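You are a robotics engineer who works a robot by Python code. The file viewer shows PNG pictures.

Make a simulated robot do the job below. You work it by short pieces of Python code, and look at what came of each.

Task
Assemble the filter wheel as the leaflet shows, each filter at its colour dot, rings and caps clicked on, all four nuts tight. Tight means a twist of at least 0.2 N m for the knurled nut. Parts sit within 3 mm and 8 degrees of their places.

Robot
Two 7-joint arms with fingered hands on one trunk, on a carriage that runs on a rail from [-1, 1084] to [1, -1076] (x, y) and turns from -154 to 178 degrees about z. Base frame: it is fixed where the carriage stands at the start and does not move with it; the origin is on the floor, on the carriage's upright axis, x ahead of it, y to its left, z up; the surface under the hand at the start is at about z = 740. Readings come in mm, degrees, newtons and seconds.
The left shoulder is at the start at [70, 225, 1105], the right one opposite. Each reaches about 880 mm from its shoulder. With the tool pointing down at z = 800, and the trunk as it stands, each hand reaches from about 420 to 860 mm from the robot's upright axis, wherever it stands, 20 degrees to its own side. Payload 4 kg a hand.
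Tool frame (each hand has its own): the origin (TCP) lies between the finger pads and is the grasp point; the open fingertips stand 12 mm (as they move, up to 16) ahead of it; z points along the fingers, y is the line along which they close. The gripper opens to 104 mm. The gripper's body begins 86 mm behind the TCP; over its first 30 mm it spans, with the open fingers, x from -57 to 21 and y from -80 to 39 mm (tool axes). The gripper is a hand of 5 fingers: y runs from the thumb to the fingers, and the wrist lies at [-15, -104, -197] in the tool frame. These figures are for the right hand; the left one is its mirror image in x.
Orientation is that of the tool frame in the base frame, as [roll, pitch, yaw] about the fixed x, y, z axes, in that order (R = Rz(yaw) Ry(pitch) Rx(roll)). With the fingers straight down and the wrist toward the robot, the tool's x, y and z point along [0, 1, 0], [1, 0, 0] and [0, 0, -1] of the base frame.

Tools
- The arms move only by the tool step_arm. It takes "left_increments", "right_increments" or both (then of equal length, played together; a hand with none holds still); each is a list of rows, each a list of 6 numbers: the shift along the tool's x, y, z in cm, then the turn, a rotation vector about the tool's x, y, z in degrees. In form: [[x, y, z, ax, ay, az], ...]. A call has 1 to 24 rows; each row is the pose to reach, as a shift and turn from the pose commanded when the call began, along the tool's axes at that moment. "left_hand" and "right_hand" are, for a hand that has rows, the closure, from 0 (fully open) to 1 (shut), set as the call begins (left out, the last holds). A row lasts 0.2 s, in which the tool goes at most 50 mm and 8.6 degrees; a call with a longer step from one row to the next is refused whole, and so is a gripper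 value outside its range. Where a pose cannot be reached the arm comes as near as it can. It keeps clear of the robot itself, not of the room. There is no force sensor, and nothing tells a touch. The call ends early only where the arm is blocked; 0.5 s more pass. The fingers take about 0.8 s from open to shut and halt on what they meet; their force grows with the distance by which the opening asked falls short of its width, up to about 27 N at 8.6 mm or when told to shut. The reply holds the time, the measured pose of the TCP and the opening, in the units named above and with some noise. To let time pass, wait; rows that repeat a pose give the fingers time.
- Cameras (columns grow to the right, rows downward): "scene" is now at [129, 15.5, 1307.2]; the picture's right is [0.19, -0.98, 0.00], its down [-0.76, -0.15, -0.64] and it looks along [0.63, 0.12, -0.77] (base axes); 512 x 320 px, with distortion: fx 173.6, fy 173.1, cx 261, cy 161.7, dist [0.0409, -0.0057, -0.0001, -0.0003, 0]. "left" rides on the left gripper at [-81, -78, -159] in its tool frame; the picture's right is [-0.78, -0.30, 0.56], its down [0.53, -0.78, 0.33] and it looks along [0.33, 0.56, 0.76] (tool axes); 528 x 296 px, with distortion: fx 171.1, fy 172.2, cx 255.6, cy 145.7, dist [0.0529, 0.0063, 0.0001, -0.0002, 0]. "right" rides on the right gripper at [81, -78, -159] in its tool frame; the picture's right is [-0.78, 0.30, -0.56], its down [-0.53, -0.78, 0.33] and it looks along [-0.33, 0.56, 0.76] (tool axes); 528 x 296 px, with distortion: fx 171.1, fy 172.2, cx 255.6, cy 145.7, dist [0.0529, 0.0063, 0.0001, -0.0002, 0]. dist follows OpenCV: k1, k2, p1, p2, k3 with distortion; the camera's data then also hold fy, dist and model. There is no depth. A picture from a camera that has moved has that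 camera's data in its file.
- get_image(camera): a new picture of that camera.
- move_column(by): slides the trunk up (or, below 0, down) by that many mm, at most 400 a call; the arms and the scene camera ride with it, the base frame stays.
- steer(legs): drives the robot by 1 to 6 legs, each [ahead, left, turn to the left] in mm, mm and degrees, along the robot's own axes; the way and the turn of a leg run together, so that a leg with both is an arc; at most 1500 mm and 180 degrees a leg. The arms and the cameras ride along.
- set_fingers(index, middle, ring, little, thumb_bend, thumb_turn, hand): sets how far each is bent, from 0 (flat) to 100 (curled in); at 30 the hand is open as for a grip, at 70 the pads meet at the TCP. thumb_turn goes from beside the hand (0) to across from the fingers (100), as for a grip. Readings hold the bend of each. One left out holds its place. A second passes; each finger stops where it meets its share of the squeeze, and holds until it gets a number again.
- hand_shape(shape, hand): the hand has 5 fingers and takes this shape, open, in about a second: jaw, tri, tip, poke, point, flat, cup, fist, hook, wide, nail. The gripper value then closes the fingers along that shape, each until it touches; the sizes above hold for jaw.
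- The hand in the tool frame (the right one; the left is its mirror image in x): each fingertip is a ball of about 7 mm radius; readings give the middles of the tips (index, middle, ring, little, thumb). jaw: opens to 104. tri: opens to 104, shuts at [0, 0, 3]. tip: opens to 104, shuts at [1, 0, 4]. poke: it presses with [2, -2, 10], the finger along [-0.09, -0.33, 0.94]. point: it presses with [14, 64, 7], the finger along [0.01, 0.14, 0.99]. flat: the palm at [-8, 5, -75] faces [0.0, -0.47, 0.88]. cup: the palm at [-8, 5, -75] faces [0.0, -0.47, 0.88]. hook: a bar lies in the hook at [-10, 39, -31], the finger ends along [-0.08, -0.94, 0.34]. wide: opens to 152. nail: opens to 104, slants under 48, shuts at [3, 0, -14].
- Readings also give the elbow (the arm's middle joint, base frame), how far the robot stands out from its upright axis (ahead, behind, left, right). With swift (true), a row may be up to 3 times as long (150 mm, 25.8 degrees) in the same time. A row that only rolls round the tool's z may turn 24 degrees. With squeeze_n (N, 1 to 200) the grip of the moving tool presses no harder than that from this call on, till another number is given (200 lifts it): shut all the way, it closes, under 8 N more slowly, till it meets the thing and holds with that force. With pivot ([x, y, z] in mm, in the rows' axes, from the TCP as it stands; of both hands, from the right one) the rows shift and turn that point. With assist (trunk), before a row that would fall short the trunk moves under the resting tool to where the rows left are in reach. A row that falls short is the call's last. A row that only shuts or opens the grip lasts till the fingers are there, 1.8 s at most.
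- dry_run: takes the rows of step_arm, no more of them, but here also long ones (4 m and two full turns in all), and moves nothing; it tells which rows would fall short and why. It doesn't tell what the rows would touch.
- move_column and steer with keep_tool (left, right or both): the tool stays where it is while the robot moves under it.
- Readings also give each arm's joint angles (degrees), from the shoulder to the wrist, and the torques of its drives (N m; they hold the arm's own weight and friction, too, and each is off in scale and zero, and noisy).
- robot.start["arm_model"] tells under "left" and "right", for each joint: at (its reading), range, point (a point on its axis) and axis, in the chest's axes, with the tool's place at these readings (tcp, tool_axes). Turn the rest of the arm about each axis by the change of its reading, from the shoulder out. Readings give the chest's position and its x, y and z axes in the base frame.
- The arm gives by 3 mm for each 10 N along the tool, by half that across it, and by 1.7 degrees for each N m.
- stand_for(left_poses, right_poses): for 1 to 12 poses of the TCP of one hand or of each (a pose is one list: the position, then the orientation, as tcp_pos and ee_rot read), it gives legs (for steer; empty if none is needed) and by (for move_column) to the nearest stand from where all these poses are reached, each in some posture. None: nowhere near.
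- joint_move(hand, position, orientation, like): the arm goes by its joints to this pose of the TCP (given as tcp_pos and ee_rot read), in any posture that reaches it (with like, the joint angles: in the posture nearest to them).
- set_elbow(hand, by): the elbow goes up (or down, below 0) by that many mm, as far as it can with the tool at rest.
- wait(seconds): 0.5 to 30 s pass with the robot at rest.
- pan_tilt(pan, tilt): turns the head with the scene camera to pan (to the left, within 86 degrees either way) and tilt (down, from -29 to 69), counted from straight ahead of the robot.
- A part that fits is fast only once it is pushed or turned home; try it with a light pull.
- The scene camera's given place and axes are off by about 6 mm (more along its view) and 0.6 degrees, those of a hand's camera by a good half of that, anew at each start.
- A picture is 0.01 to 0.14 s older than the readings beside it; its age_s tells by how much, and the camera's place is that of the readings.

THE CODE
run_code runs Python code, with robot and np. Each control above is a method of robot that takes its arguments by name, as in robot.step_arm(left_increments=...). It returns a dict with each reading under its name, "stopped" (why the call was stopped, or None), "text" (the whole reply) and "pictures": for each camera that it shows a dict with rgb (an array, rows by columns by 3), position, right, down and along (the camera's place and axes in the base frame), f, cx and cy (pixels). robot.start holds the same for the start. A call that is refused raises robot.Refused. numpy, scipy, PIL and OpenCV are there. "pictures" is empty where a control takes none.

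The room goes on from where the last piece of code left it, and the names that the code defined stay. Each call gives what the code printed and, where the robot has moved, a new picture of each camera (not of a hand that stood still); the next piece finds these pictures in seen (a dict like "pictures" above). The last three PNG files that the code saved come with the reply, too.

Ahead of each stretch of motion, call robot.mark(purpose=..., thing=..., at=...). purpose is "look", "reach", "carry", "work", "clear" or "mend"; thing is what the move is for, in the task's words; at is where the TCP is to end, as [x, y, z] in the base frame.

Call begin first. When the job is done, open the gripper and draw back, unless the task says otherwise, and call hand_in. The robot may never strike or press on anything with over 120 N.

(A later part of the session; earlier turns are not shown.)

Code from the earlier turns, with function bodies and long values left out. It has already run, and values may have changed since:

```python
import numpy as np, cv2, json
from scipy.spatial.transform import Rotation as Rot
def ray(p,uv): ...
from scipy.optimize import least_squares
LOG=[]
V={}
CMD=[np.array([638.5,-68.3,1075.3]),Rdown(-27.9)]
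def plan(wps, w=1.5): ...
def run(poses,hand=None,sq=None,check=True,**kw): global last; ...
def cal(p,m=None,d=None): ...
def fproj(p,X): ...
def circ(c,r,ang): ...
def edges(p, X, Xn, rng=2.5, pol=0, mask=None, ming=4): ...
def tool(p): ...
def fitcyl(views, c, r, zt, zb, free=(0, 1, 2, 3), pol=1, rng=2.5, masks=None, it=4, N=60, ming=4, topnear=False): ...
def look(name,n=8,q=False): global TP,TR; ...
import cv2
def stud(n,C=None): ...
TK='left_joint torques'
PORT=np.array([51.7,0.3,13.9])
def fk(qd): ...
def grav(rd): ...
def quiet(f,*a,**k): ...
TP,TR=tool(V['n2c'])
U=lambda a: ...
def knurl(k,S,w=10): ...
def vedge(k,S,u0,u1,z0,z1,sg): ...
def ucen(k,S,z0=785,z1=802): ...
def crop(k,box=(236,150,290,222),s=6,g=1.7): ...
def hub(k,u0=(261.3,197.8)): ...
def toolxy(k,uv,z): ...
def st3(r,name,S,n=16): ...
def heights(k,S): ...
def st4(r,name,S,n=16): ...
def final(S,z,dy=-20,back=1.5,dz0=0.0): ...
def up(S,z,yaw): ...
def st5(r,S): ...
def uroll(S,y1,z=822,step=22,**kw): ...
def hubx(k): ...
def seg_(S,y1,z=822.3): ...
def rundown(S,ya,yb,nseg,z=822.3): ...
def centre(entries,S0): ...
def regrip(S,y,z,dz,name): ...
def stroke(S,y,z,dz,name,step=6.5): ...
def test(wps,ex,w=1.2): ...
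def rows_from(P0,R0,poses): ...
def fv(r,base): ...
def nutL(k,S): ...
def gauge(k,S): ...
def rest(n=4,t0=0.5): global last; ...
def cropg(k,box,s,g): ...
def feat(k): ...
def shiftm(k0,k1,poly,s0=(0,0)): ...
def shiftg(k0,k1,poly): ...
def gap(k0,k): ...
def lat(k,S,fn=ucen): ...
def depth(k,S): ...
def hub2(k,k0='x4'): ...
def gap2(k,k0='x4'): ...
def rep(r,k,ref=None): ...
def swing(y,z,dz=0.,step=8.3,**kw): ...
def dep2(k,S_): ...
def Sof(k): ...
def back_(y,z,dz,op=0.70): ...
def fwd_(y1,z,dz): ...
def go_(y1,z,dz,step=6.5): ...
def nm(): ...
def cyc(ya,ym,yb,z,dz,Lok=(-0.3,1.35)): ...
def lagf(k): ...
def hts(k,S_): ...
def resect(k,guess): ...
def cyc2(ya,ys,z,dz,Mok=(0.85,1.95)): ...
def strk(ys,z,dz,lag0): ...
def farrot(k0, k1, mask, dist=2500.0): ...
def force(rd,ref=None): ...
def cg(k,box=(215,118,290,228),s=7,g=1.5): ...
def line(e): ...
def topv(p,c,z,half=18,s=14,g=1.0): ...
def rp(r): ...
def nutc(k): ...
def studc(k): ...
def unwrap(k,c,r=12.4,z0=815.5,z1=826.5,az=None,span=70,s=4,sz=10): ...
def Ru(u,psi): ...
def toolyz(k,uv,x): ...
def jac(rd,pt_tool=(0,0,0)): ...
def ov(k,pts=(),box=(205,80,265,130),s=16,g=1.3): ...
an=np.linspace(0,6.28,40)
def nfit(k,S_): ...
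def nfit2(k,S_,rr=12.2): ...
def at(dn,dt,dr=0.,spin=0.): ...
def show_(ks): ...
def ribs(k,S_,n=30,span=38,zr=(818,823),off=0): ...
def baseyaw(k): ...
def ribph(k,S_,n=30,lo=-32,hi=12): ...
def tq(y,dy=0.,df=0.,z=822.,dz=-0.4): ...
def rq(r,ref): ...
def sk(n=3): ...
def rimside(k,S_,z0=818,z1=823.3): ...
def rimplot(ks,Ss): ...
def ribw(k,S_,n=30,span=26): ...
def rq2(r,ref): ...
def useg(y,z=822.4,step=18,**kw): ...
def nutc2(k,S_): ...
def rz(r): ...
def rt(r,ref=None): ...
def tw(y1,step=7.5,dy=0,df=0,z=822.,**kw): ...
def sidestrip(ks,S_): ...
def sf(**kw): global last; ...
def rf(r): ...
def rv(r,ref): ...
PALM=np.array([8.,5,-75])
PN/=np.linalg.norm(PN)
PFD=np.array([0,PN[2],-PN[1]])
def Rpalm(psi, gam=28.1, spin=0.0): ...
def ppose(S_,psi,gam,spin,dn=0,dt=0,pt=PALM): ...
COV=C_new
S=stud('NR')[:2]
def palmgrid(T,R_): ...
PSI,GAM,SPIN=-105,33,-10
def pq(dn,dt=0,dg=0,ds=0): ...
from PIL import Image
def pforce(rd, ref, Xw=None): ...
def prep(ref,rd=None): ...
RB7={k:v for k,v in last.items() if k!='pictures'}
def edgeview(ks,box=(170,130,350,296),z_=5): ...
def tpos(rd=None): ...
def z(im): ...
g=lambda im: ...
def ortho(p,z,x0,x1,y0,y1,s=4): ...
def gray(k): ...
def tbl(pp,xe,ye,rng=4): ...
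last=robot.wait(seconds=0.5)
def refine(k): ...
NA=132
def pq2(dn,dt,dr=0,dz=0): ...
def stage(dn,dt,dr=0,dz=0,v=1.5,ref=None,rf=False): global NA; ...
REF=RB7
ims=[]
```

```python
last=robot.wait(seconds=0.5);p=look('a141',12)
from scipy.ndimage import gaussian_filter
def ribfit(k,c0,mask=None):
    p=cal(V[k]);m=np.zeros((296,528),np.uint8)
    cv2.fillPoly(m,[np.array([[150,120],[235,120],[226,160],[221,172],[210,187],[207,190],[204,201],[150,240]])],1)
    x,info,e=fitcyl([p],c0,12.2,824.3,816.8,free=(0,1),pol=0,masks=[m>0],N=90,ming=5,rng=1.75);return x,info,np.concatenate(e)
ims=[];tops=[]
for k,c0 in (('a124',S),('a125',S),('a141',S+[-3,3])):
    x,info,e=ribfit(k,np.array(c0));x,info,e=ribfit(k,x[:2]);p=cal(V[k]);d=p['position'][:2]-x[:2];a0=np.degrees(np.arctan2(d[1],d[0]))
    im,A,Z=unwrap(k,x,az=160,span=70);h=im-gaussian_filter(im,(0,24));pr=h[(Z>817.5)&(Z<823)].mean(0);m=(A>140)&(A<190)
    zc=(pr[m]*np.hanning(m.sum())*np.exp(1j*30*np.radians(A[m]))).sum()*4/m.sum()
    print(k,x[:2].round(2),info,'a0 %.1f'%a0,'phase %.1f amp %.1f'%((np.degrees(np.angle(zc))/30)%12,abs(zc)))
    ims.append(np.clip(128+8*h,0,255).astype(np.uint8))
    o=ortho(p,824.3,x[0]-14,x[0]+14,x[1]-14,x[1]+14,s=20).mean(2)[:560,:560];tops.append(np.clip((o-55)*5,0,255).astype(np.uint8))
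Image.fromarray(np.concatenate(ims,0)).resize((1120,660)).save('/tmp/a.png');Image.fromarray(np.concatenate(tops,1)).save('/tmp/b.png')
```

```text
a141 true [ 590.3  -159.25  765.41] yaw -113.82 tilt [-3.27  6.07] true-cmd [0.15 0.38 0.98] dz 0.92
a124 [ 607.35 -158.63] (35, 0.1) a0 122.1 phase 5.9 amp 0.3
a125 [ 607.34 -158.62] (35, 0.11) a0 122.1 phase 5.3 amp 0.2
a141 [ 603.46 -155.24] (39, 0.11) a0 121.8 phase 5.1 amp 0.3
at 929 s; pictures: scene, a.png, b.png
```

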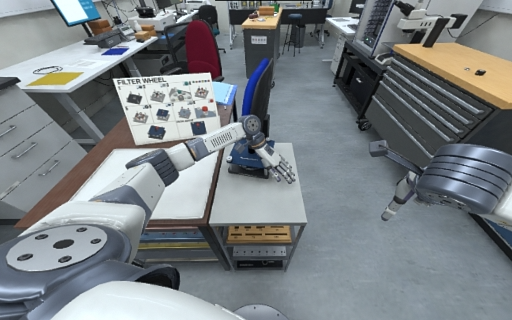

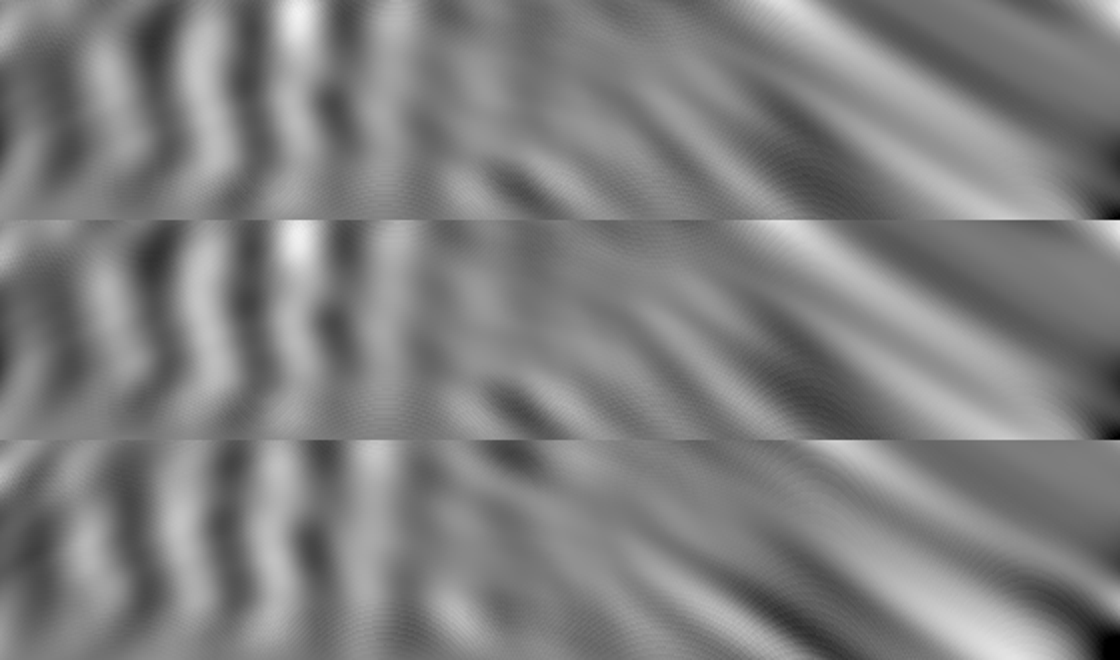

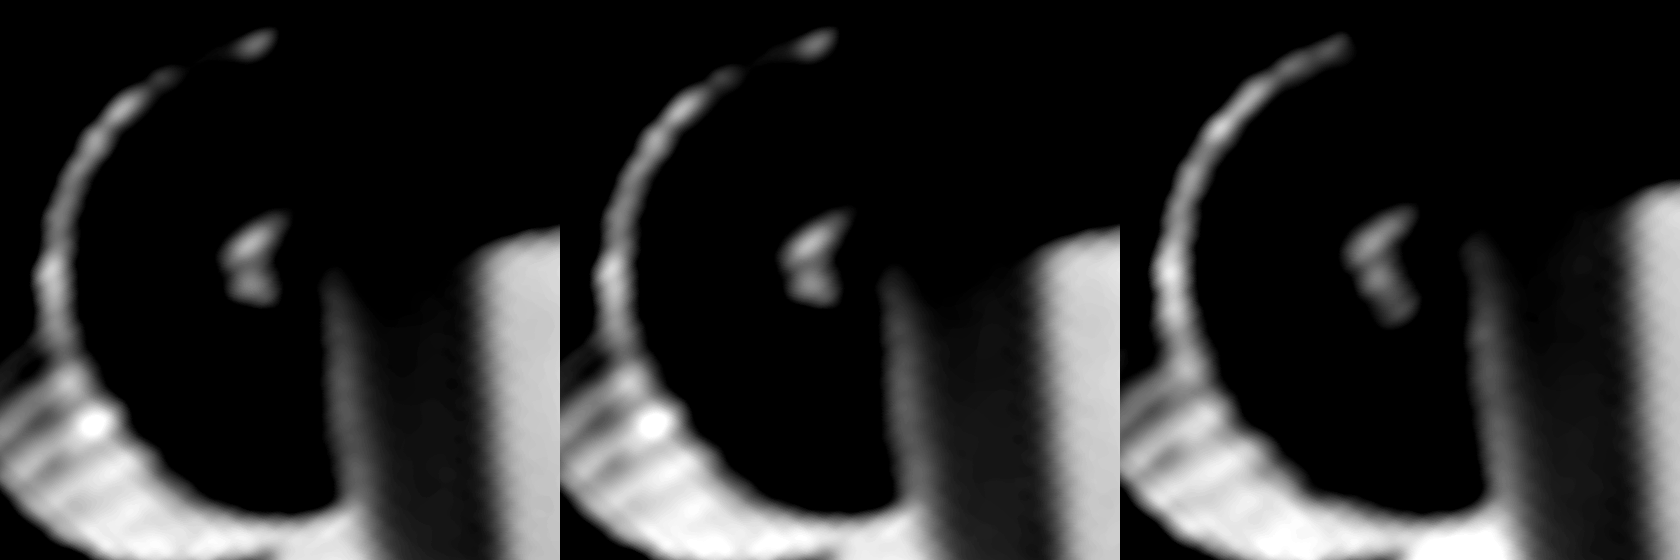

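```python
p=look('a141',30)
tops=[];pol=[]
for k,x in (('a124',(607.35,-158.63)),('a125',(607.35,-158.63)),('a141',(603.46,-155.24))):
    p=dict(cal(V[k]));p['rgb']=p['rgb'].astype(np.float32)
    o=ortho(p,824.3,x[0]-14,x[0]+14,x[1]-14,x[1]+14,s=20).mean(2)[:560,:560];med=np.median(o[150:400,120:200]);print(med);tops.append(np.clip((o-med)*14+128,0,255).astype(np.uint8))
Image.fromarray(np.concatenate(tops,1)).save('/tmp/b.png')
# base yaw from cover edge
for k,c in (('a125',(607.35,-158.63)),('a141',(603.46,-155.24))):
    p=cal(V[k]);yw=-10.35
    for it in range(2):
        X=np.array([np.r_[c,807.2]+11*U(180+yw)+s_*U(90+yw) for s_ in np.linspace(22,85,40)]);e,n,ok=edges(p,X,X+U(180+yw),3,[0,0,-1],None,2)
        r=ray(p,e[ok]);W=p['position']+r*((807.2-p['position'][2])/r[:,2])[:,None];a=np.polyfit(W[:,1],W[:,0],1);yw=-np.degrees(np.arctan(a[0]))
    print(k,ok.sum(),'edge yaw %.2f'%yw)
```

```text
a141 true [ 590.3  -159.25  765.41] yaw -113.82 tilt [-3.27  6.07] true-cmd [0.15 0.38 0.98] dz 0.92
42.96531
43.789352
45.08889
a125 38 edge yaw -9.94
a141 38 edge yaw -11.64
at 929 s; pictures: b.png
```

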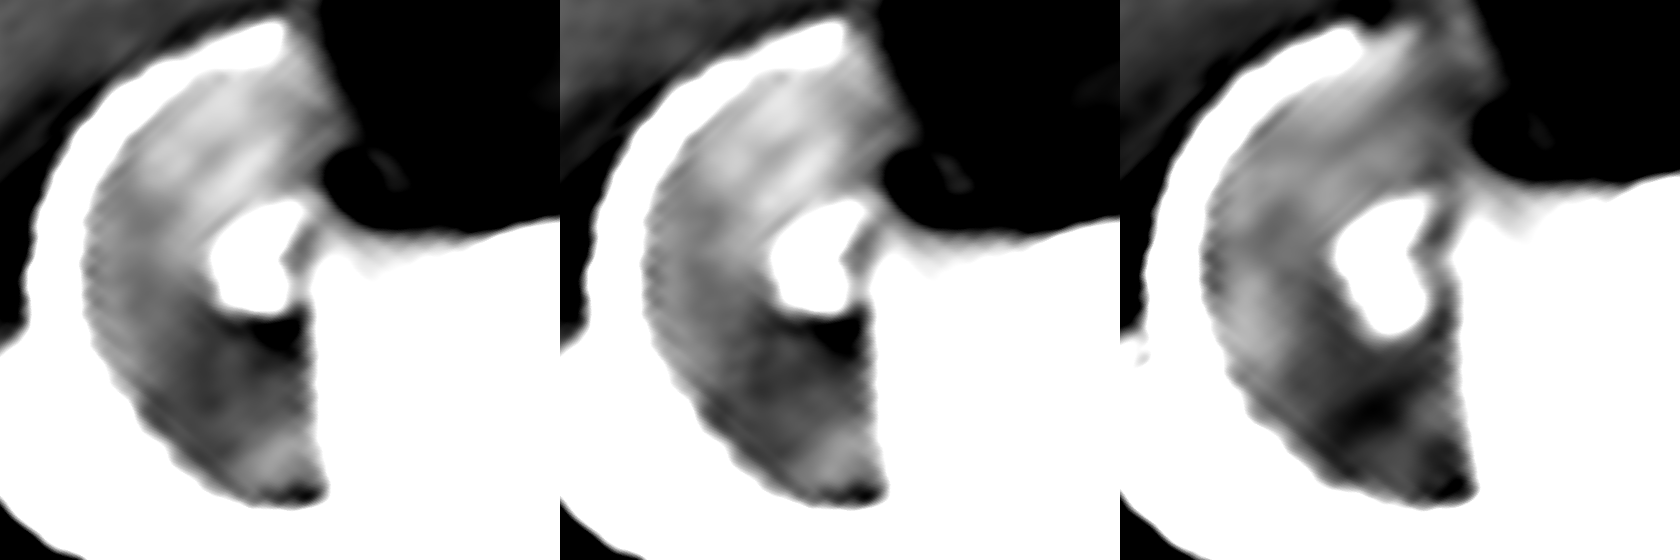

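```python
ks=[k for k in V if k[0]=='a' and k[1:].isdigit() and int(k[1:])>=95]
for k in ks:
    p=V[k];T_,R_=tool(p);u=fproj(cal(p),np.r_[606.5,-159,824.3])[0];d=p['position']-np.r_[606.5,-159,824.3]
    print(k,p['read']['time_s'],'tcp',T_.round(0),'uv',u.round(0),'dist %.0f az %.0f el %.0f'%(np.linalg.norm(d),np.degrees(np.arctan2(d[1],d[0])),np.degrees(np.arcsin(d[2]/np.linalg.norm(d)))),p['read']['left_gripper_width'],p['read']['left_shape'])
```

```text
a95 871.1 tcp [781. -55. 824.] uv [-15662. -17471.] dist 77 az -39 el 31 37.1 tip
a96 874.4 tcp [778. -54. 823.] uv [175. -26.] dist 236 az 84 el -2 36.5 tip
a97 875.7 tcp [779. -54. 823.] uv [174. -27.] dist 236 az 84 el -2 22.5 tip
a98 876.5 tcp [778. -54. 823.] uv [174. -26.] dist 236 az 84 el -3 20.1 tip
a99 877.3 tcp [771. -60. 823.] uv [180. -13.] dist 231 az 85 el -3 14.3 tip
a100 879.1 tcp [766. -69. 832.] uv [193.  -7.] dist 224 az 86 el -1 38.0 tip
a101 880.6 tcp [777. -53. 840.] uv [193. -29.] dist 237 az 84 el 2 34.6 tip
a102 882.9 tcp [777. -53. 821.] uv [172. -23.] dist 237 az 84 el -3 20.6 tip
a103 884.2 tcp [777. -51. 821.] uv [183.  -0.] dist 257 az 81 el -3 16.0 tip
a104 884.8 tcp [778. -51. 820.] uv [183.  -1.] dist 257 az 81 el -3 16.0 tip
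a105 885.6 tcp [776. -61. 822.] uv [185.   0.] dist 249 az 80 el -3 18.9 fingers
a106 886.4 tcp [774. -63. 821.] uv [185.   1.] dist 246 az 81 el -3 18.9 fingers
a107 886.4 tcp [774. -63. 821.] uv [185.   1.] dist 246 az 81 el -3 18.9 fingers
a108 887.5 tcp [774. -62. 822.] uv [184.   2.] dist 247 az 81 el -3 45.7 fingers
a109 888.3 tcp [776. -54. 821.] uv [185.   3.] dist 255 az 81 el -3 52.5 fingers
a110 889.0 tcp [776. -52. 824.] uv [188.   2.] dist 258 az 81 el -2 52.9 fingers
a111 889.7 tcp [775. -54. 826.] uv [190.   2.] dist 256 az 81 el -2 52.9 fingers
a112 890.4 tcp [777. -53. 823.] uv [187.   1.] dist 257 az 80 el -3 53.4 fingers
a113 891.1 tcp [777. -54. 822.] uv [186.   1.] dist 256 az 80 el -3 53.4 fingers
a114 894.9 tcp [ 604. -160.  841.] uv [270. 175.] dist 197 az -169 el 2 32.4 tip
a115 897.1 tcp [ 603. -163.  823.] uv [255. 183.] dist 199 az -168 el -3 17.6 tip
a116 897.9 tcp [ 602. -163.  823.] uv [255. 183.] dist 200 az -168 el -3 15.4 tip
a117 898.6 tcp [ 602. -162.  821.] uv [254. 183.] dist 200 az -168 el -4 15.3 tip
a118 899.3 tcp [ 602. -162.  820.] uv [252. 183.] dist 201 az -168 el -4 15.2 tip
a119 900.2 tcp [ 602. -162.  821.] uv [254. 183.] dist 200 az -169 el -3 15.2 tip
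a120 901.1 tcp [ 596. -167.  822.] uv [255. 185.] dist 207 az -168 el -3 12.4 tip
a121 902.4 tcp [ 598. -165.  823.] uv [256. 184.] dist 205 az -168 el -3 37.1 tip
a122 905.6 tcp [ 593. -155.  862.] uv [260. 191.] dist 232 az 116 el 64 37.0 tip
a123 906.5 tcp [ 594. -155.  862.] uv [261. 191.] dist 232 az 117 el 64 96.0 flat
a124 908.3 tcp [ 593. -163.  763.] uv [211. 184.] dist 145 az 119 el 49 96.0 flat
a125 908.3 tcp [ 593. -163.  763.] uv [211. 184.] dist 145 az 119 el 49 96.0 flat
a126 909.8 tcp [ 595. -153.  749.] uv [193. 171.] dist 141 az 116 el 43 96.0 flat
a127 912.2 tcp [ 596. -150.  744.] uv [185. 167.] dist 139 az 116 el 40 96.0 flat
a128 915.3 tcp [ 597. -148.  742.] uv [182. 167.] dist 140 az 117 el 39 96.0 flat
a129 917.9 tcp [ 588. -144.  742.] uv [173. 173.] dist 144 az 119 el 38 96.0 flat
a130 917.9 tcp [ 588. -144.  742.] uv [173. 173.] dist 144 az 119 el 38 96.0 flat
a131 918.4 tcp [ 588. -146.  742.] uv [173. 175.] dist 144 az 120 el 38 96.0 flat
a132 919.3 tcp [ 588. -145.  743.] uv [174. 175.] dist 145 az 120 el 38 96.0 flat
a133 920.3 tcp [ 585. -144.  742.] uv [171. 175.] dist 146 az 121 el 38 96.0 flat
a134 921.1 tcp [ 586. -144.  743.] uv [173. 175.] dist 145 az 120 el 39 96.0 flat
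a135 922.0 tcp [ 584. -143.  742.] uv [170. 175.] dist 146 az 120 el 38 96.0 flat
a136 923.1 tcp [ 582. -142.  743.] uv [169. 176.] dist 148 az 121 el 38 96.0 flat
a137 924.0 tcp [ 581. -140.  742.] uv [166. 176.] dist 150 az 121 el 37 96.0 flat
a138 925.1 tcp [ 580. -143.  742.] uv [166. 178.] dist 148 az 121 el 37 96.0 flat
a139 926.2 tcp [ 579. -145.  739.] uv [163. 179.] dist 147 az 122 el 36 96.0 flat
a140 928.7 tcp [ 590. -159.  765.] uv [209. 185.] dist 150 az 120 el 49 96.0 flat
a141 929.2 tcp [ 590. -159.  765.] uv [208. 185.] dist 150 az 120 el 49 96.0 flat
at 929 s; pictures: none, as the robot has not moved
```

```python
tops=[]
for k,x in (('a122',S),('a123',S),('a125',(607.35,-158.63)),('a140',(603.46,-155.24)),('a141',(603.46,-155.24))):
    p=dict(cal(V[k]))
    if k in('a122','a123'):
        x,info,e=fitcyl([p],np.array(S),12.2,824.3,816.8,free=(0,1),pol=0,N=90,ming=6,rng=1.75);print(x,info)
    p['rgb']=p['rgb'].astype(np.float32)
    o=ortho(p,824.3,x[0]-14,x[0]+14,x[1]-14,x[1]+14,s=13).mean(2)[:360,:360];med=np.median(o[100:260,80:130]);print(med);tops.append(np.clip((o/med-1)*550+128,0,255).astype(np.uint8))
Image.fromarray(np.concatenate(tops,1)).save('/tmp/b.png')
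```

```text
[ 605.77 -159.25   12.2   824.3   816.8 ] (64, 0.2)
96.24831
[ 607.03 -159.04   12.2   824.3   816.8 ] (63, 0.1)
101.863495
43.66886
43.428528
44.911514
at 929 s; pictures: b.png
```

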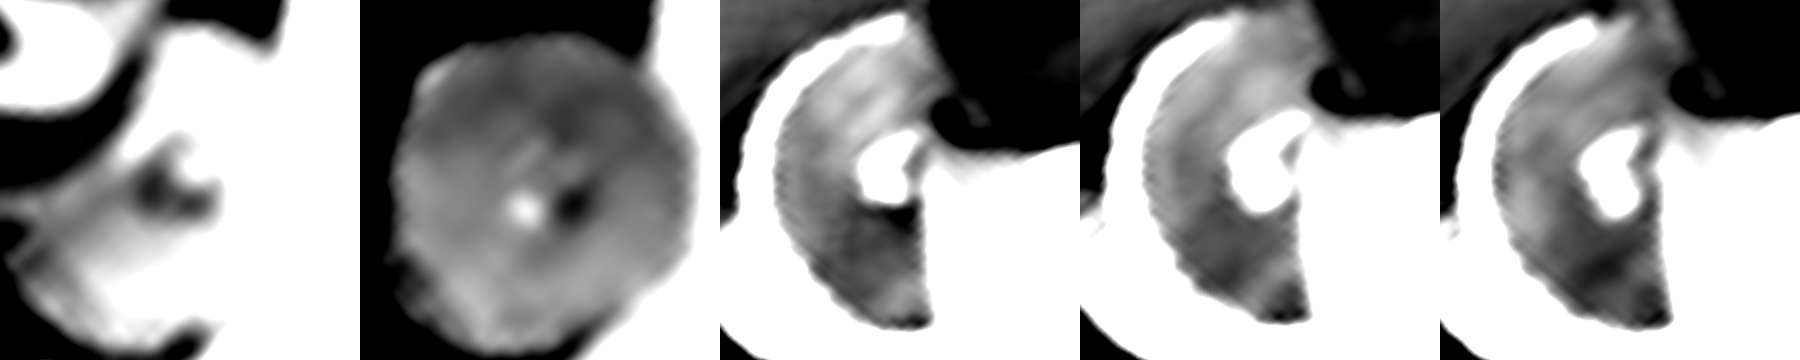

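```python
rds=[L_['r'] for L_ in LOG if 911<L_['r']['time_s']<927]
def loc5(rd,ref,sc=np.ones(7)):
    ax,pt,tcp,Rt_=fk(rd['left_joint angles']);dt=(np.array(rd[TK])-grav(rd)-(np.array(ref[TK])-grav(ref)))/sc
    _,_,loc,Rw=pforce(rd,ref);w=1/np.array([0.8,0.8,0.5,0.4,0.15,0.15,0.1])
    def rs(x):
        l=loc+x[3]*np.array([1,0,0])+x[4]*PFD;J=np.array([np.cross(ax[i],(tcp+Rt_@l-pt[i])/1000) for i in range(7)]);return (J@x[:3]-dt)*w
    s=least_squares(rs,[0,0,-30,0,0]);cv=np.sqrt(np.diag(np.linalg.inv(s.jac.T@s.jac)));Fw=Rw@Rt_.T@s.x[:3]
    return Fw,s.x[3:],cv[3:],s.fun/w
for rd in rds:
    Fw,x,cv,res=loc5(rd,RB7);print(rd['time_s'],'Ft %.1f Fr %.1f Fz %.1f'%(Fw@U(PSI-90),Fw@U(PSI),Fw[2]),'offset across,along',x.round(1),'+-',cv.round(1),res.round(2))
ax,pt,tcp,Rt_=fk(rds[-1]['left_joint angles']);print((ax@Rt_).round(2));print(((pt-tcp)@Rt_).round(0))
```

```text
912.2 Ft -0.2 Fr -6.8 Fz -11.5 offset across,along [ 2.3 24.5] +- [ 7.7 20.4] [-1.51  1.    0.46  0.64 -0.06  0.08  0.04]
913.7 Ft -2.1 Fr -15.1 Fz -25.5 offset across,along [ 2.4 18.3] +- [3.5 9. ] [-1.27  0.79  0.4   0.5  -0.04  0.07  0.03]
915.3 Ft -2.0 Fr -23.1 Fz -42.1 offset across,along [-0.4 19.3] +- [2.2 5.6] [-1.23 -0.35  0.79  0.11 -0.05 -0.02  0.01]
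916.6 Ft 6.9 Fr -24.0 Fz -40.9 offset across,along [ 3.2 20.9] +- [2.3 5.8] [-1.93  0.32  0.94  0.54 -0.09  0.03  0.04]
917.9 Ft -1.1 Fr -25.0 Fz -40.2 offset across,along [-2.8 15.6] +- [2.2 5.6] [-1.52  1.26  0.35  0.73 -0.06  0.11  0.05]
919.3 Ft 7.7 Fr -24.4 Fz -40.0 offset across,along [ 2.2 15.9] +- [2.4 5.9] [-2.12  0.49  0.94  0.66 -0.11  0.05  0.05]
920.3 Ft 13.2 Fr -23.3 Fz -39.2 offset across,along [ 5.6 19.6] +- [2.6 6.1] [-1.88  0.16  0.93  0.53 -0.11  0.02  0.04]
921.1 Ft 18.7 Fr -24.2 Fz -38.8 offset across,along [ 9.2 17.8] +- [2.7 6.1] [-2.2  -0.09  1.19  0.54 -0.13  0.01  0.05]
922.0 Ft 22.2 Fr -24.4 Fz -38.3 offset across,along [11.6 20. ] +- [2.9 6.2] [-2.07  0.27  1.    0.74 -0.15  0.03  0.07]
923.1 Ft 23.6 Fr -23.4 Fz -37.8 offset across,along [6.6 9.8] +- [3.  6.2] [-1.54 -0.84  1.1  -0.   -0.06 -0.05  0.  ]
924.0 Ft 23.3 Fr -22.1 Fz -39.7 offset across,along [4.7 7.5] +- [2.9 6. ] [-1.69 -0.48  1.04  0.23 -0.09 -0.02  0.02]
925.1 Ft 23.6 Fr -16.7 Fz -45.5 offset across,along [2.1 6.1] +- [2.8 5.7] [-1.54 -0.64  1.02  0.11 -0.07 -0.04  0.01]
926.2 Ft 21.1 Fr -12.6 Fz -46.9 offset across,along [ 8.7 18.7] +- [3. 6.] [-2.7  -0.26  1.48  0.65 -0.16 -0.    0.07]
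[[-0.08  0.99 -0.07]
 [ 0.63 -0.   -0.78]
 [-0.6   0.64 -0.48]
 [-0.19  0.48  0.86]
 [-0.86 -0.5   0.09]
 [-0.47  0.7  -0.53]
 [-0.   -0.6  -0.8 ]]
[[-495.   23. -343.]
 [-490.  -47. -338.]
 [-428. -112. -289.]
 [-269. -251. -177.]
 [-172. -214. -177.]
 [  15. -104. -197.]
 [  15.  -71. -153.]]
at 929 s; pictures: none, as the robot has not moved
```

```python
ITIP=np.array([-11,96,-25.6])
S=np.array([602.9,-155.4])
def fpose(S_,phi,beta,rc=10.5,h=0,fw=0,tip=None):
    R_=Rpalm(phi,beta,0);c=np.r_[S_[:2],824.3+7+h]+rc*U(phi+90)+fw*U(phi)
    return c-R_@(ITIP if tip is None else tip),R_
for nme,S_ in (('NR',S),('NL',stud('NL')),('FL',stud('FL')),('FR',stud('FR'))):
    for phi in (-110,-90,-70,-50,-30):
        ps=[fpose(S_,phi,50,h=35),fpose(S_,phi,50),fpose(S_,phi,60,h=-40,fw=18)]
        d=robot.dry_run(left_increments=rows_from(CMD[0],CMD[1],ps));print(nme,phi,d['text'][:150].replace('\n',' '))
```

```text
NR -110 every row is in reach left fingertips at the last pose, as now bent (base frame): [[607.0, -175.0, 791.0], [626.0, -188.0, 781.0], [648.0, -191.0, 790
NR -90 every row is in reach left fingertips at the last pose, as now bent (base frame): [[614.0, -173.0, 791.0], [636.0, -179.0, 781.0], [658.0, -173.0, 790
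NR -70 every row is in reach left fingertips at the last pose, as now bent (base frame): [[619.0, -168.0, 791.0], [642.0, -166.0, 781.0], [660.0, -153.0, 790
NR -50 every row is in reach left fingertips at the last pose, as now bent (base frame): [[623.0, -162.0, 791.0], [643.0, -152.0, 782.0], [656.0, -134.0, 790
NR -30 every row is in reach left fingertips at the last pose, as now bent (base frame): [[624.0, -155.0, 791.0], [640.0, -139.0, 781.0], [646.0, -117.0, 790
NL -110 every row is in reach left fingertips at the last pose, as now bent (base frame): [[637.0, -30.0, 791.0], [656.0, -43.0, 781.0], [679.0, -46.0, 790.0]
NL -90 every row is in reach left fingertips at the last pose, as now bent (base frame): [[644.0, -28.0, 791.0], [666.0, -34.0, 781.0], [688.0, -28.0, 790.0]
NL -70 every row is in reach left fingertips at the last pose, as now bent (base frame): [[649.0, -23.0, 791.0], [672.0, -21.0, 782.0], [691.0, -8.0, 790.0],
NL -50 every row is in reach left fingertips at the last pose, as now bent (base frame): [[653.0, -17.0, 791.0], [674.0, -7.0, 782.0], [687.0, 11.0, 790.0], 
NL -30 every row is in reach left fingertips at the last pose, as now bent (base frame): [[654.0, -10.0, 791.0], [670.0, 6.0, 782.0], [676.0, 28.0, 790.0], [
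FL -110 left hand would fall short: row 1, 2, 3 (row 1: the arm is stretched; short by 47.0 mm and 3.0 degrees; no clear posture reaches the last pose from he
FL -90 every row is in reach left fingertips at the last pose, as now bent (base frame): [[790.0, -73.0, 791.0], [812.0, -79.0, 781.0], [834.0, -73.0, 790.0]
FL -70 every row is in reach left fingertips at the last pose, as now bent (base frame): [[795.0, -68.0, 791.0], [818.0, -66.0, 781.0], [836.0, -54.0, 790.0]
FL -50 every row is in reach left fingertips at the last pose, as now bent (base frame): [[798.0, -62.0, 791.0], [819.0, -53.0, 781.0], [832.0, -34.0, 790.0]
FL -30 every row is in reach left fingertips at the last pose, as now bent (base frame): [[800.0, -55.0, 791.0], [816.0, -39.0, 781.0], [822.0, -17.0, 790.0]
FR -110 left hand would fall short: row 1, 2, 3 (row 1: the arm is stretched; short by 27.0 mm and 2.0 degrees; no clear posture reaches the last pose from he
FR -90 every row is in reach left fingertips at the last pose, as now bent (base frame): [[769.0, -186.0, 791.0], [791.0, -192.0, 781.0], [813.0, -186.0, 790
FR -70 every row is in reach left fingertips at the last pose, as now bent (base frame): [[774.0, -182.0, 791.0], [797.0, -180.0, 781.0], [816.0, -167.0, 790
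FR -50 every row is in reach left fingertips at the last pose, as now bent (base frame): [[778.0, -175.0, 791.0], [798.0, -166.0, 781.0], [812.0, -147.0, 789
FR -30 every row is in reach left fingertips at the last pose, as now bent (base frame): [[779.0, -168.0, 791.0], [795.0, -152.0, 781.0], [801.0, -130.0, 790
at 929 s; pictures: scene
```

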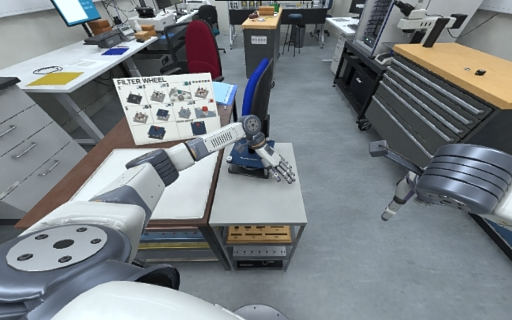

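```python
def obst(X):
    # clearance of points X to the assembly and table
    L=(X-COV[0])@COV[1];dxy=np.maximum(np.abs(L[:,:2])-95,0);d=np.sqrt((dxy**2).sum(1)+np.maximum(X[:,2]-811,0)**2)
    for c,r,zt in [(stud(n)[:2],12.5,827.5) for n in('NL','NR','FL','FR')]+[((COV[0]+COV[1]@[-4.1,0.3,0])[:2],16.5,839),((COV[0]+COV[1]@PORT)[:2],16.5,825)]:
        d=np.minimum(d,np.hypot(np.maximum(np.linalg.norm(X[:,:2]-c,axis=1)-r,0),np.maximum(X[:,2]-zt,0)))
    return np.minimum(d,X[:,2]-740)
pp_=lambda a,l,n:PALM+a*np.array([1.,0,0])+l*PFD+n*PN
FLATP=np.array([pp_(a,l,7) for a in (-20,3,25,47) for l in (-30,0,30,60,85)]+[pp_(-19,111,3),pp_(3,122,3),pp_(26,111,3),pp_(-49,62,5),pp_(-35,-20,25),pp_(-35,10,22)])
# shift model by the measured slide
from scipy.spatial.transform import Rotation as Rot
old=stud('NR');Rz_=Rot.from_euler('z',-1.7,degrees=True).as_matrix();Rn=Rz_@COV[1];offs=COV[1].T@(old-COV[0])
COV_OLD=COV;COV=(np.r_[old[:2]+[-3.9,3.4],old[2]]-Rn@offs,Rn);print(COV[0],[stud(n)[:2].round(1) for n in('NL','NR','FL','FR')])
PHI,BETA=-50,50
wp=[(CMD[0]+[0,5,55],CMD[1],22),(*fpose(S,PHI,BETA,h=36),30)]
pl=plan(wp);print([round(float(obst(FLATP@R_.T+P_).min())) for P_,R_ in pl])
```

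```text
[691.99 -97.12 810.16] [array([633.8,  -7.7]), array([ 602.2, -155.6]), array([777.9, -57.3]), array([ 753.8, -169.7])]
[12, 27, 41, 50, 49, 44, 40, 35, 35, 26, 24, 29, 33]
at 929 s; pictures: none, as the robot has not moved
```

```python
robot.mark(purpose='reach',thing='near-right knurled nut',at=[float(v) for v in fpose(S,PHI,BETA)[0]])
run(pl)
last=robot.set_fingers(index=0,middle=100,ring=100,little=100,thumb_bend=30,thumb_turn=100,hand='left')
print(last['left_bend'],last['left_fingertips'])
last=robot.wait(seconds=0.7);print(last['left_bend'],last['left_fingertips'])
p=look('a142',8);Image.fromarray(p['rgb'][40:220,140:360]).resize((1320,1080),Image.LANCZOS).save('/tmp/a.png')
```

```text
t 932.2 tcp [557.5 -65.7 879.5] yaw -49.9 rot [-158.0, -0.1, 40.1] cmd [555.98 -66.03 879.34] w 96.0  
[1.0, 35.0, 40.0, 44.0, 32.0, 29.0] [[-11.0, 96.0, -25.6], [11.3, 51.3, 8.9], [33.4, 44.9, 3.0], [59.7, 40.5, -13.7], [-85.3, -11.5, -29.7]]
[1.0, 65.0, 69.0, 66.0, 33.0, 51.0] [[-11.0, 96.0, -25.6], [12.2, 13.9, 3.9], [29.4, 9.8, -1.1], [51.5, 11.2, -13.0], [-68.7, -56.1, -19.6]]
a142 true [555.72 -65.55 879.92] yaw -50.07 tilt [-13.67  16.6 ] true-cmd [-0.25  0.48  0.58] dz -1.45
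at 934 s; pictures: scene, left, a.png
```

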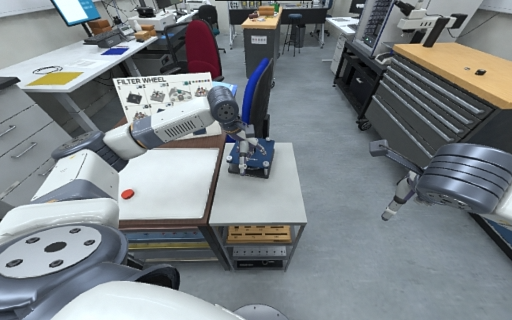

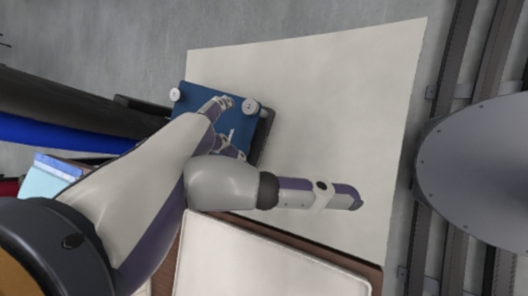

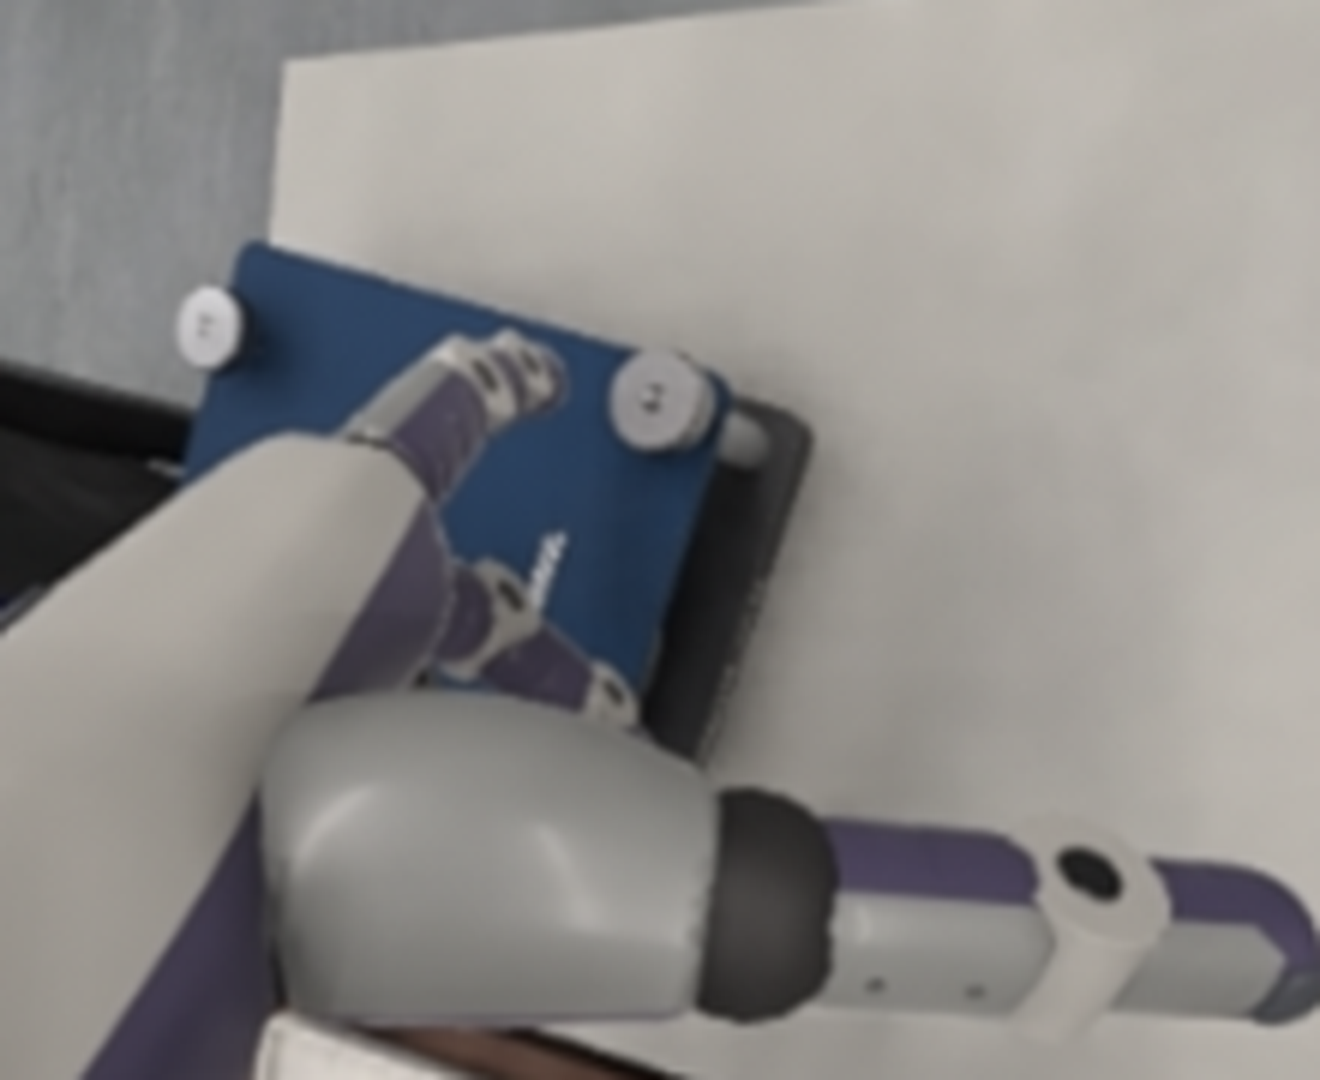

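```python
last=robot.wait(seconds=1.6);print(last['left_bend'],last['left_fingertips'])
p=look('a143',10)
x,info,e=fitcyl([p],S,12.2,824.3,816.8,free=(0,1),pol=0,N=90,ming=6,rng=2.5);print(x,info)
x,info,e=fitcyl([p],x[:2],12.2,824.3,816.8,free=(0,1),pol=0,N=90,ming=6,rng=1.5);print(x,info)
box=(195,80,275,130);z_=18
o=cv2.resize(p['rgb'][box[1]:box[3],box[0]:box[2]],None,fx=z_,fy=z_,interpolation=cv2.INTER_CUBIC)
def dots(o,X,col,p,box,z_):
    for q in fproj(p,X):cv2.circle(o,(int((q[0]-box[0]+.5)*z_),int((q[1]-box[1]+.5)*z_)),2,col,-1)
dots(o,circ(np.r_[x[:2],824.3],12.2,an),(255,0,255),p,box,z_)
tipw=TP+TR@np.array(last['left_fingertips'][0]);v=tipw-p['position'];v/=np.linalg.norm(v);a=np.cross(v,[0,0,1]);a/=np.linalg.norm(a);b=np.cross(v,a)
dots(o,tipw+7*(np.cos(an)[:,None]*a+np.sin(an)[:,None]*b) if an.max()<7 else tipw+7*(np.cos(np.radians(an))[:,None]*a+np.sin(np.radians(an))[:,None]*b),(255,255,0),p,box,z_)
Image.fromarray(o).save('/tmp/a.png');print(tipw)
print('heights',((np.array(last['left_fingertips'])@TR.T+TP)[:,2]-tipw[2]).round(0))
```

```text
[1.0, 89.0, 90.0, 90.0, 29.0, 97.0] [[-11.0, 96.0, -25.6], [10.9, -20.6, -35.7], [23.7, -23.2, -40.2], [37.5, -22.2, -46.1], [0.1, -60.6, 0.9]]
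a143 true [555.73 -65.61 879.92] yaw -50.07 tilt [-13.67  16.61] true-cmd [-0.25  0.42  0.58] dz -1.46
[ 603.81 -155.11   12.2   824.3   816.8 ] (63, 0.12)
[ 603.81 -155.11   12.2   824.3   816.8 ] (63, 0.12)
[ 610.5  -148.31  867.57]
heights [ 0. 53. 58. 64. 34.]
at 936 s; pictures: scene, left, a.png
```

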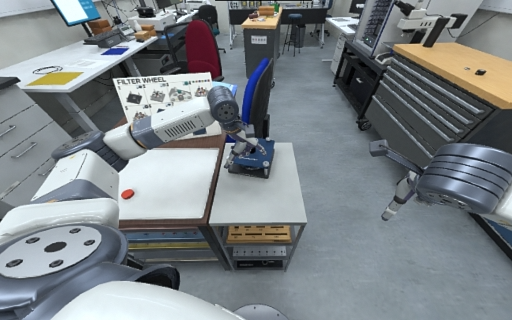

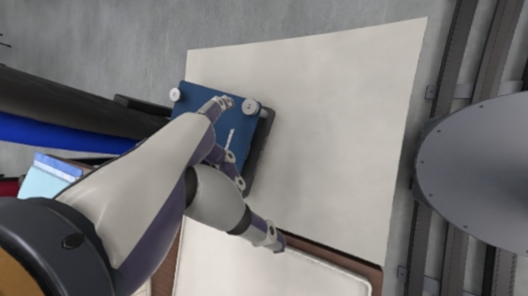

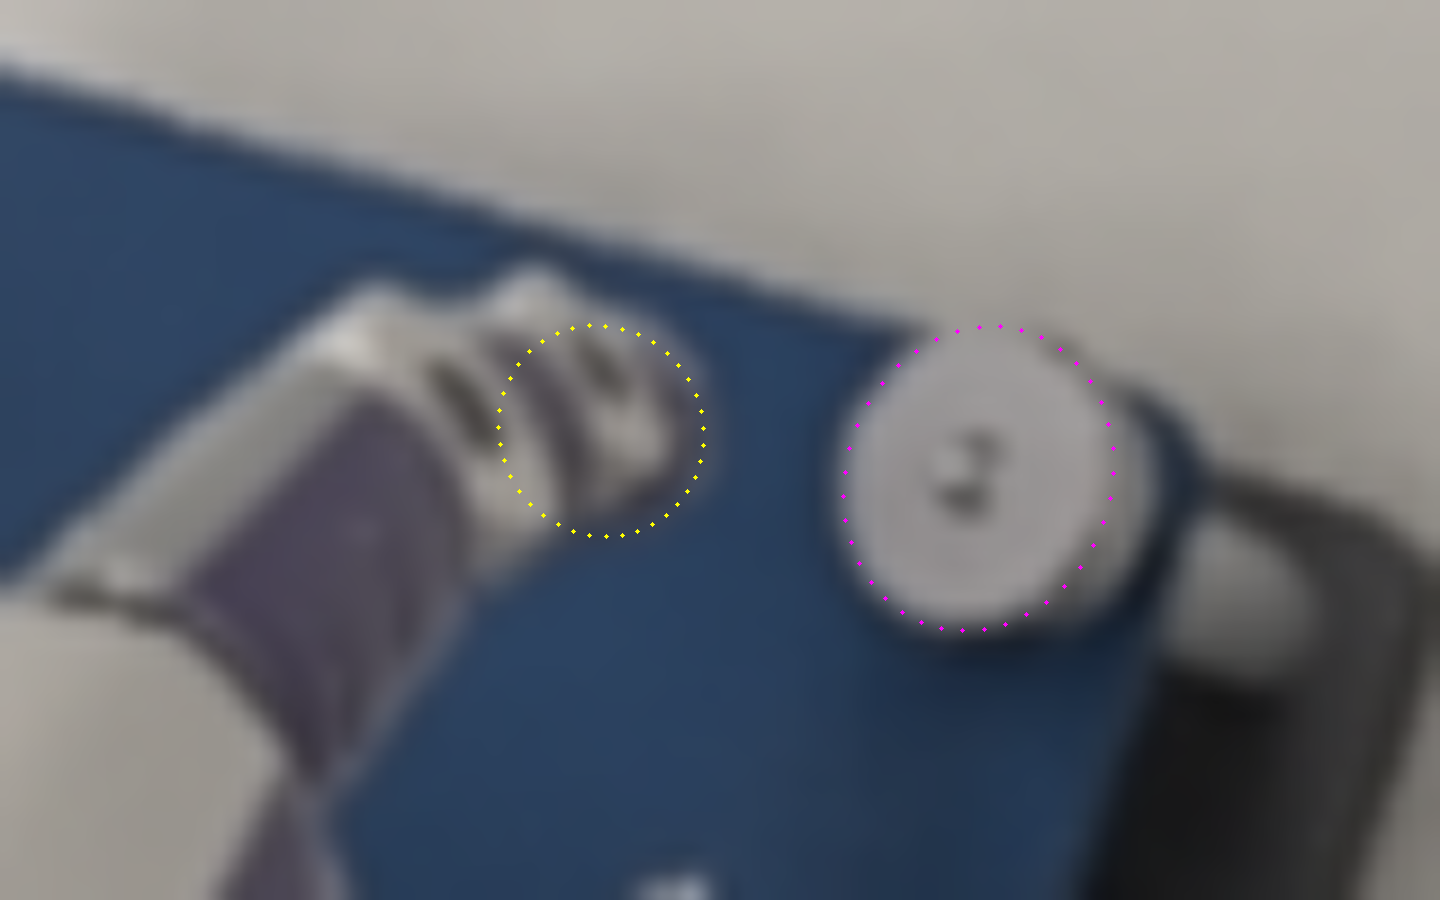

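```python
S=x[:2].copy()
def fview(k,mask_tip=True,save=True):
    p=cal(V[k]);T_,R_=tool(V[k]);tw=T_+R_@np.array(V[k]['read']['left_fingertips'][0])
    m=np.zeros((296,528),np.uint8);a_=fproj(p,np.array([tw,tw-R_@PFD*70]));cv2.line(m,tuple(np.round(a_[0]).astype(int)),tuple(np.round(a_[1]).astype(int)),1,15)
    x=S
    for rg in (2.5,1.5):x,info,e=fitcyl([p],x[:2],12.2,824.3,816.8,free=(0,1),pol=0,masks=[m>0],N=90,ming=6,rng=rg)
    d=tw[:2]-x[:2];u=U(PHI)[:2];l=U(PHI+90)[:2]
    c=np.round(fproj(p,tw)[0]).astype(int);box=(c[0]-18,c[1]-18,c[0]+26,c[1]+20);z_=14
    o=cv2.resize(p['rgb'][box[1]:box[3],box[0]:box[2]],None,fx=z_,fy=z_,interpolation=cv2.INTER_CUBIC)
    dots(o,circ(np.r_[x[:2],824.3],12.2,an),(255,0,255),p,box,z_)
    v=tw-p['position'];v/=np.linalg.norm(v);a=np.cross(v,[0,0,1]);a/=np.linalg.norm(a);b=np.cross(v,a);t_=np.linspace(0,2*np.pi,24)
    dots(o,tw+7*(np.cos(t_)[:,None]*a+np.sin(t_)[:,None]*b),(255,255,0),p,box,z_)
    if save:Image.fromarray(o).save('/tmp/a.png')
    return x[:2],info,tw,(d@l,d@u,tw[2]-831.3),o
run(plan([(*fpose(S,PHI,BETA,h=10),14),(*fpose(S,PHI,BETA,h=3),5)],w=1)+[fpose(S,PHI,BETA,h=3)]);REF={k:v for k,v in last.items() if k!='pictures'}
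look('a144',8);r=fview('a144');print(r[0],r[1],'tip',r[2],'rc,fw,h',np.round(r[3],1))
```

```text
t 937.6 tcp [558.4 -66.  846.7] yaw -50.1 rot [-158.0, -0.2, 39.8] cmd [556.88 -65.74 846.34] w 143.5  
a144 true [556.61 -64.3  846.78] yaw -50.23 tilt [-13.67  16.54] true-cmd [-0.27  1.44  0.43] dz -0.18
[ 603.13 -154.85] (53, 0.26) tip [ 611.21 -147.14  834.55] rc,fw,h [11.1 -0.7  3.2]
at 938 s; pictures: scene, left, a.png
```

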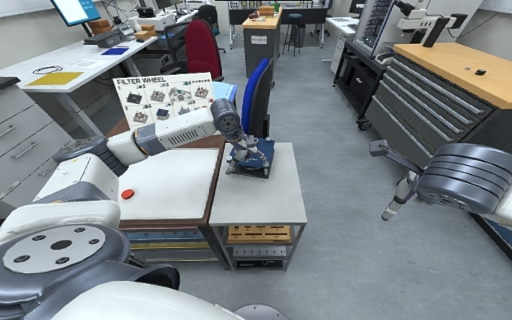

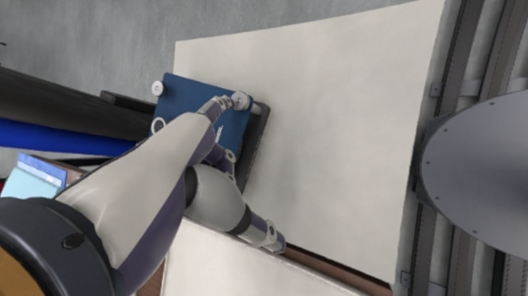

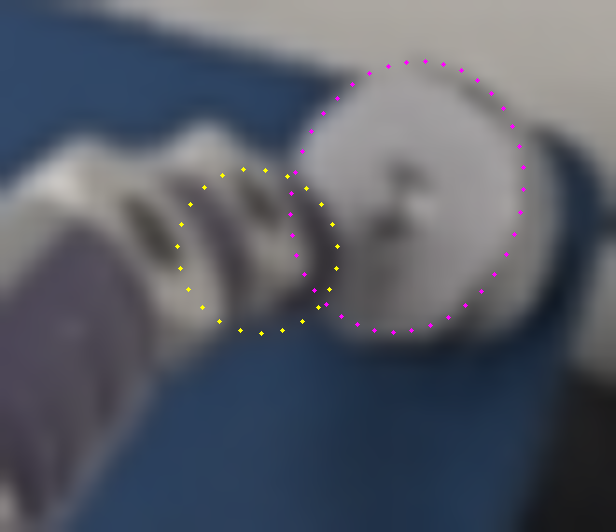

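```python
NA=145
def tforce(rd,ref):
    ax,pt,tcp,Rt_=fk(rd['left_joint angles']);dt=np.array(rd[TK])-grav(rd)-(np.array(ref[TK])-grav(ref))
    Rw=Rot.from_euler('xyz',rd['left_ee_rot'],degrees=True).as_matrix();loc=np.array(rd['left_fingertips'][0])+Rw.T@[0,0,-7]
    J=np.array([np.cross(ax[i],(tcp+Rt_@loc-pt[i])/1000) for i in range(7)])
    w=1/np.array([0.8,0.8,0.5,0.4,0.15,0.15,0.1]);F=np.linalg.lstsq(J*w[:,None],dt*w,rcond=None)[0]
    return Rw@Rt_.T@F,dt-J@F,Rw
FH=[]
def fstage(h,fw,rc=9.5,db=0,v=3.0,extra=1):
    global NA
    q=fpose(S,PHI,BETA+db,rc,h,fw);quiet(run,plan([(*q,v,2.0)],w=1)+[q]*extra)
    Fw,res,Rw=tforce(last,REF);k='a%d'%NA;NA+=1;look(k,4,True);r=fview(k)
    ft=np.array(last['left_fingertips'][0])-ITIP;dR=Rot.from_matrix(Rw@CMD[1].T).as_rotvec(degrees=True)
    print('%s h %.0f fw %.0f | Fz %.1f Ft %.1f Fl %.1f (%.2f) | tip rc,fw,h'%(k,h,fw,-Fw[2],Fw@U(PHI),Fw@U(PHI+90),Fw@U(PHI)/max(-Fw[2],1)),np.round(r[3],1),'nut',r[0].round(1),'| finger d(across,along,normal)',np.round([ft[0],ft@PFD,ft@PN],1),'| dR(roll,pitch,yaw)',np.round([dR@U(PHI),dR@U(PHI+90),dR[2]],1),'res',res.round(1))
    FH.append((k,h,fw,Fw,r[3]));return Fw,r
fstage(-3,0.5);fstage(-10,3)
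```

```text
a145 h -3 fw 0 | Fz 4.7 Ft 2.0 Fl -1.1 (0.42) | tip rc,fw,h [10.5  1.7 -0.8] nut [ 603.8 -155.1] | finger d(across,along,normal) [-0.6  0.6  0.6] | dR(roll,pitch,yaw) [ 0.  -0.6  0.1] res [-0.2 -0.4 -0.   0.3 -0.  -0.   0.1]
a146 h -10 fw 3 | Fz 10.4 Ft 0.1 Fl -1.3 (0.01) | tip rc,fw,h [ 7.9  5.2 -2.2] nut [ 602.8 -155.8] | finger d(across,along,normal) [-2.5 -0.1  1.1] | dR(roll,pitch,yaw) [ 0.  -1.8  0.1] res [ 0.  -0.2 -0.2  0.5 -0.1 -0.   0.1]
at 941 s; pictures: scene, left, a.png
```

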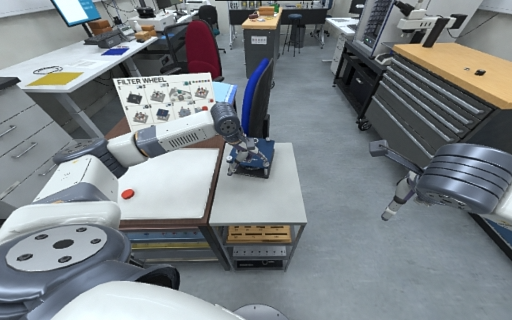

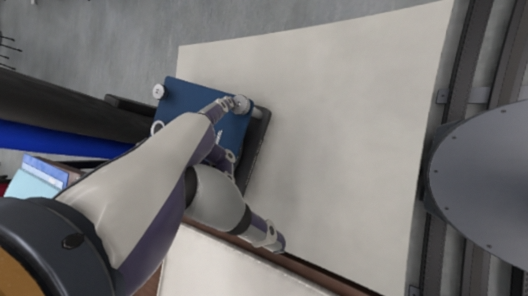

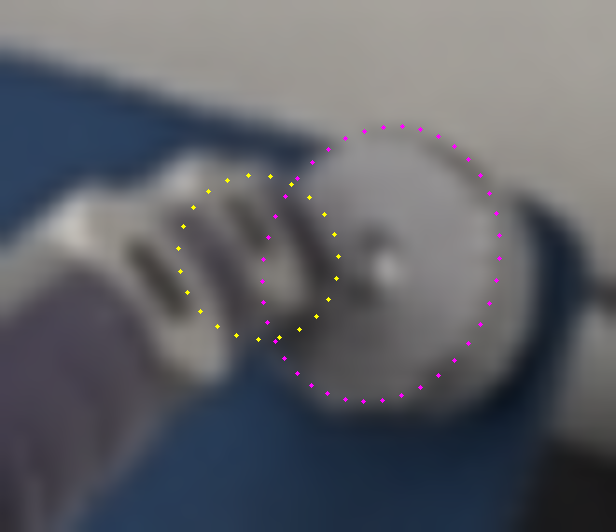

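```python
fstage(-18,3.5,rc=9,db=1.5);fstage(-24,6,rc=7.5,db=2.5)
```

```text
a147 h -18 fw 4 | Fz 7.4 Ft -4.6 Fl -4.5 (-0.63) | tip rc,fw,h [10.9 14.6 -8.4] nut [ 603.4 -153.1] | finger d(across,along,normal) [-1.2  2.1 -5.6] | dR(roll,pitch,yaw) [ 0.  -1.7  0.8] res [ 1.4 -0.9 -0.3 -0.1  0.  -0.1  0. ]
a148 h -24 fw 6 | Fz 13.8 Ft 4.1 Fl -4.5 (0.29) | tip rc,fw,h [ 13.5   8.9 -15.2] nut [ 603.2 -154. ] | finger d(across,along,normal) [2.  1.6 0.5] | dR(roll,pitch,yaw) [-0.3 -2.3  0.8] res [ 0.8 -0.3 -0.3  0.1 -0.  -0.   0.1]
at 944 s; pictures: scene, left, a.png
```

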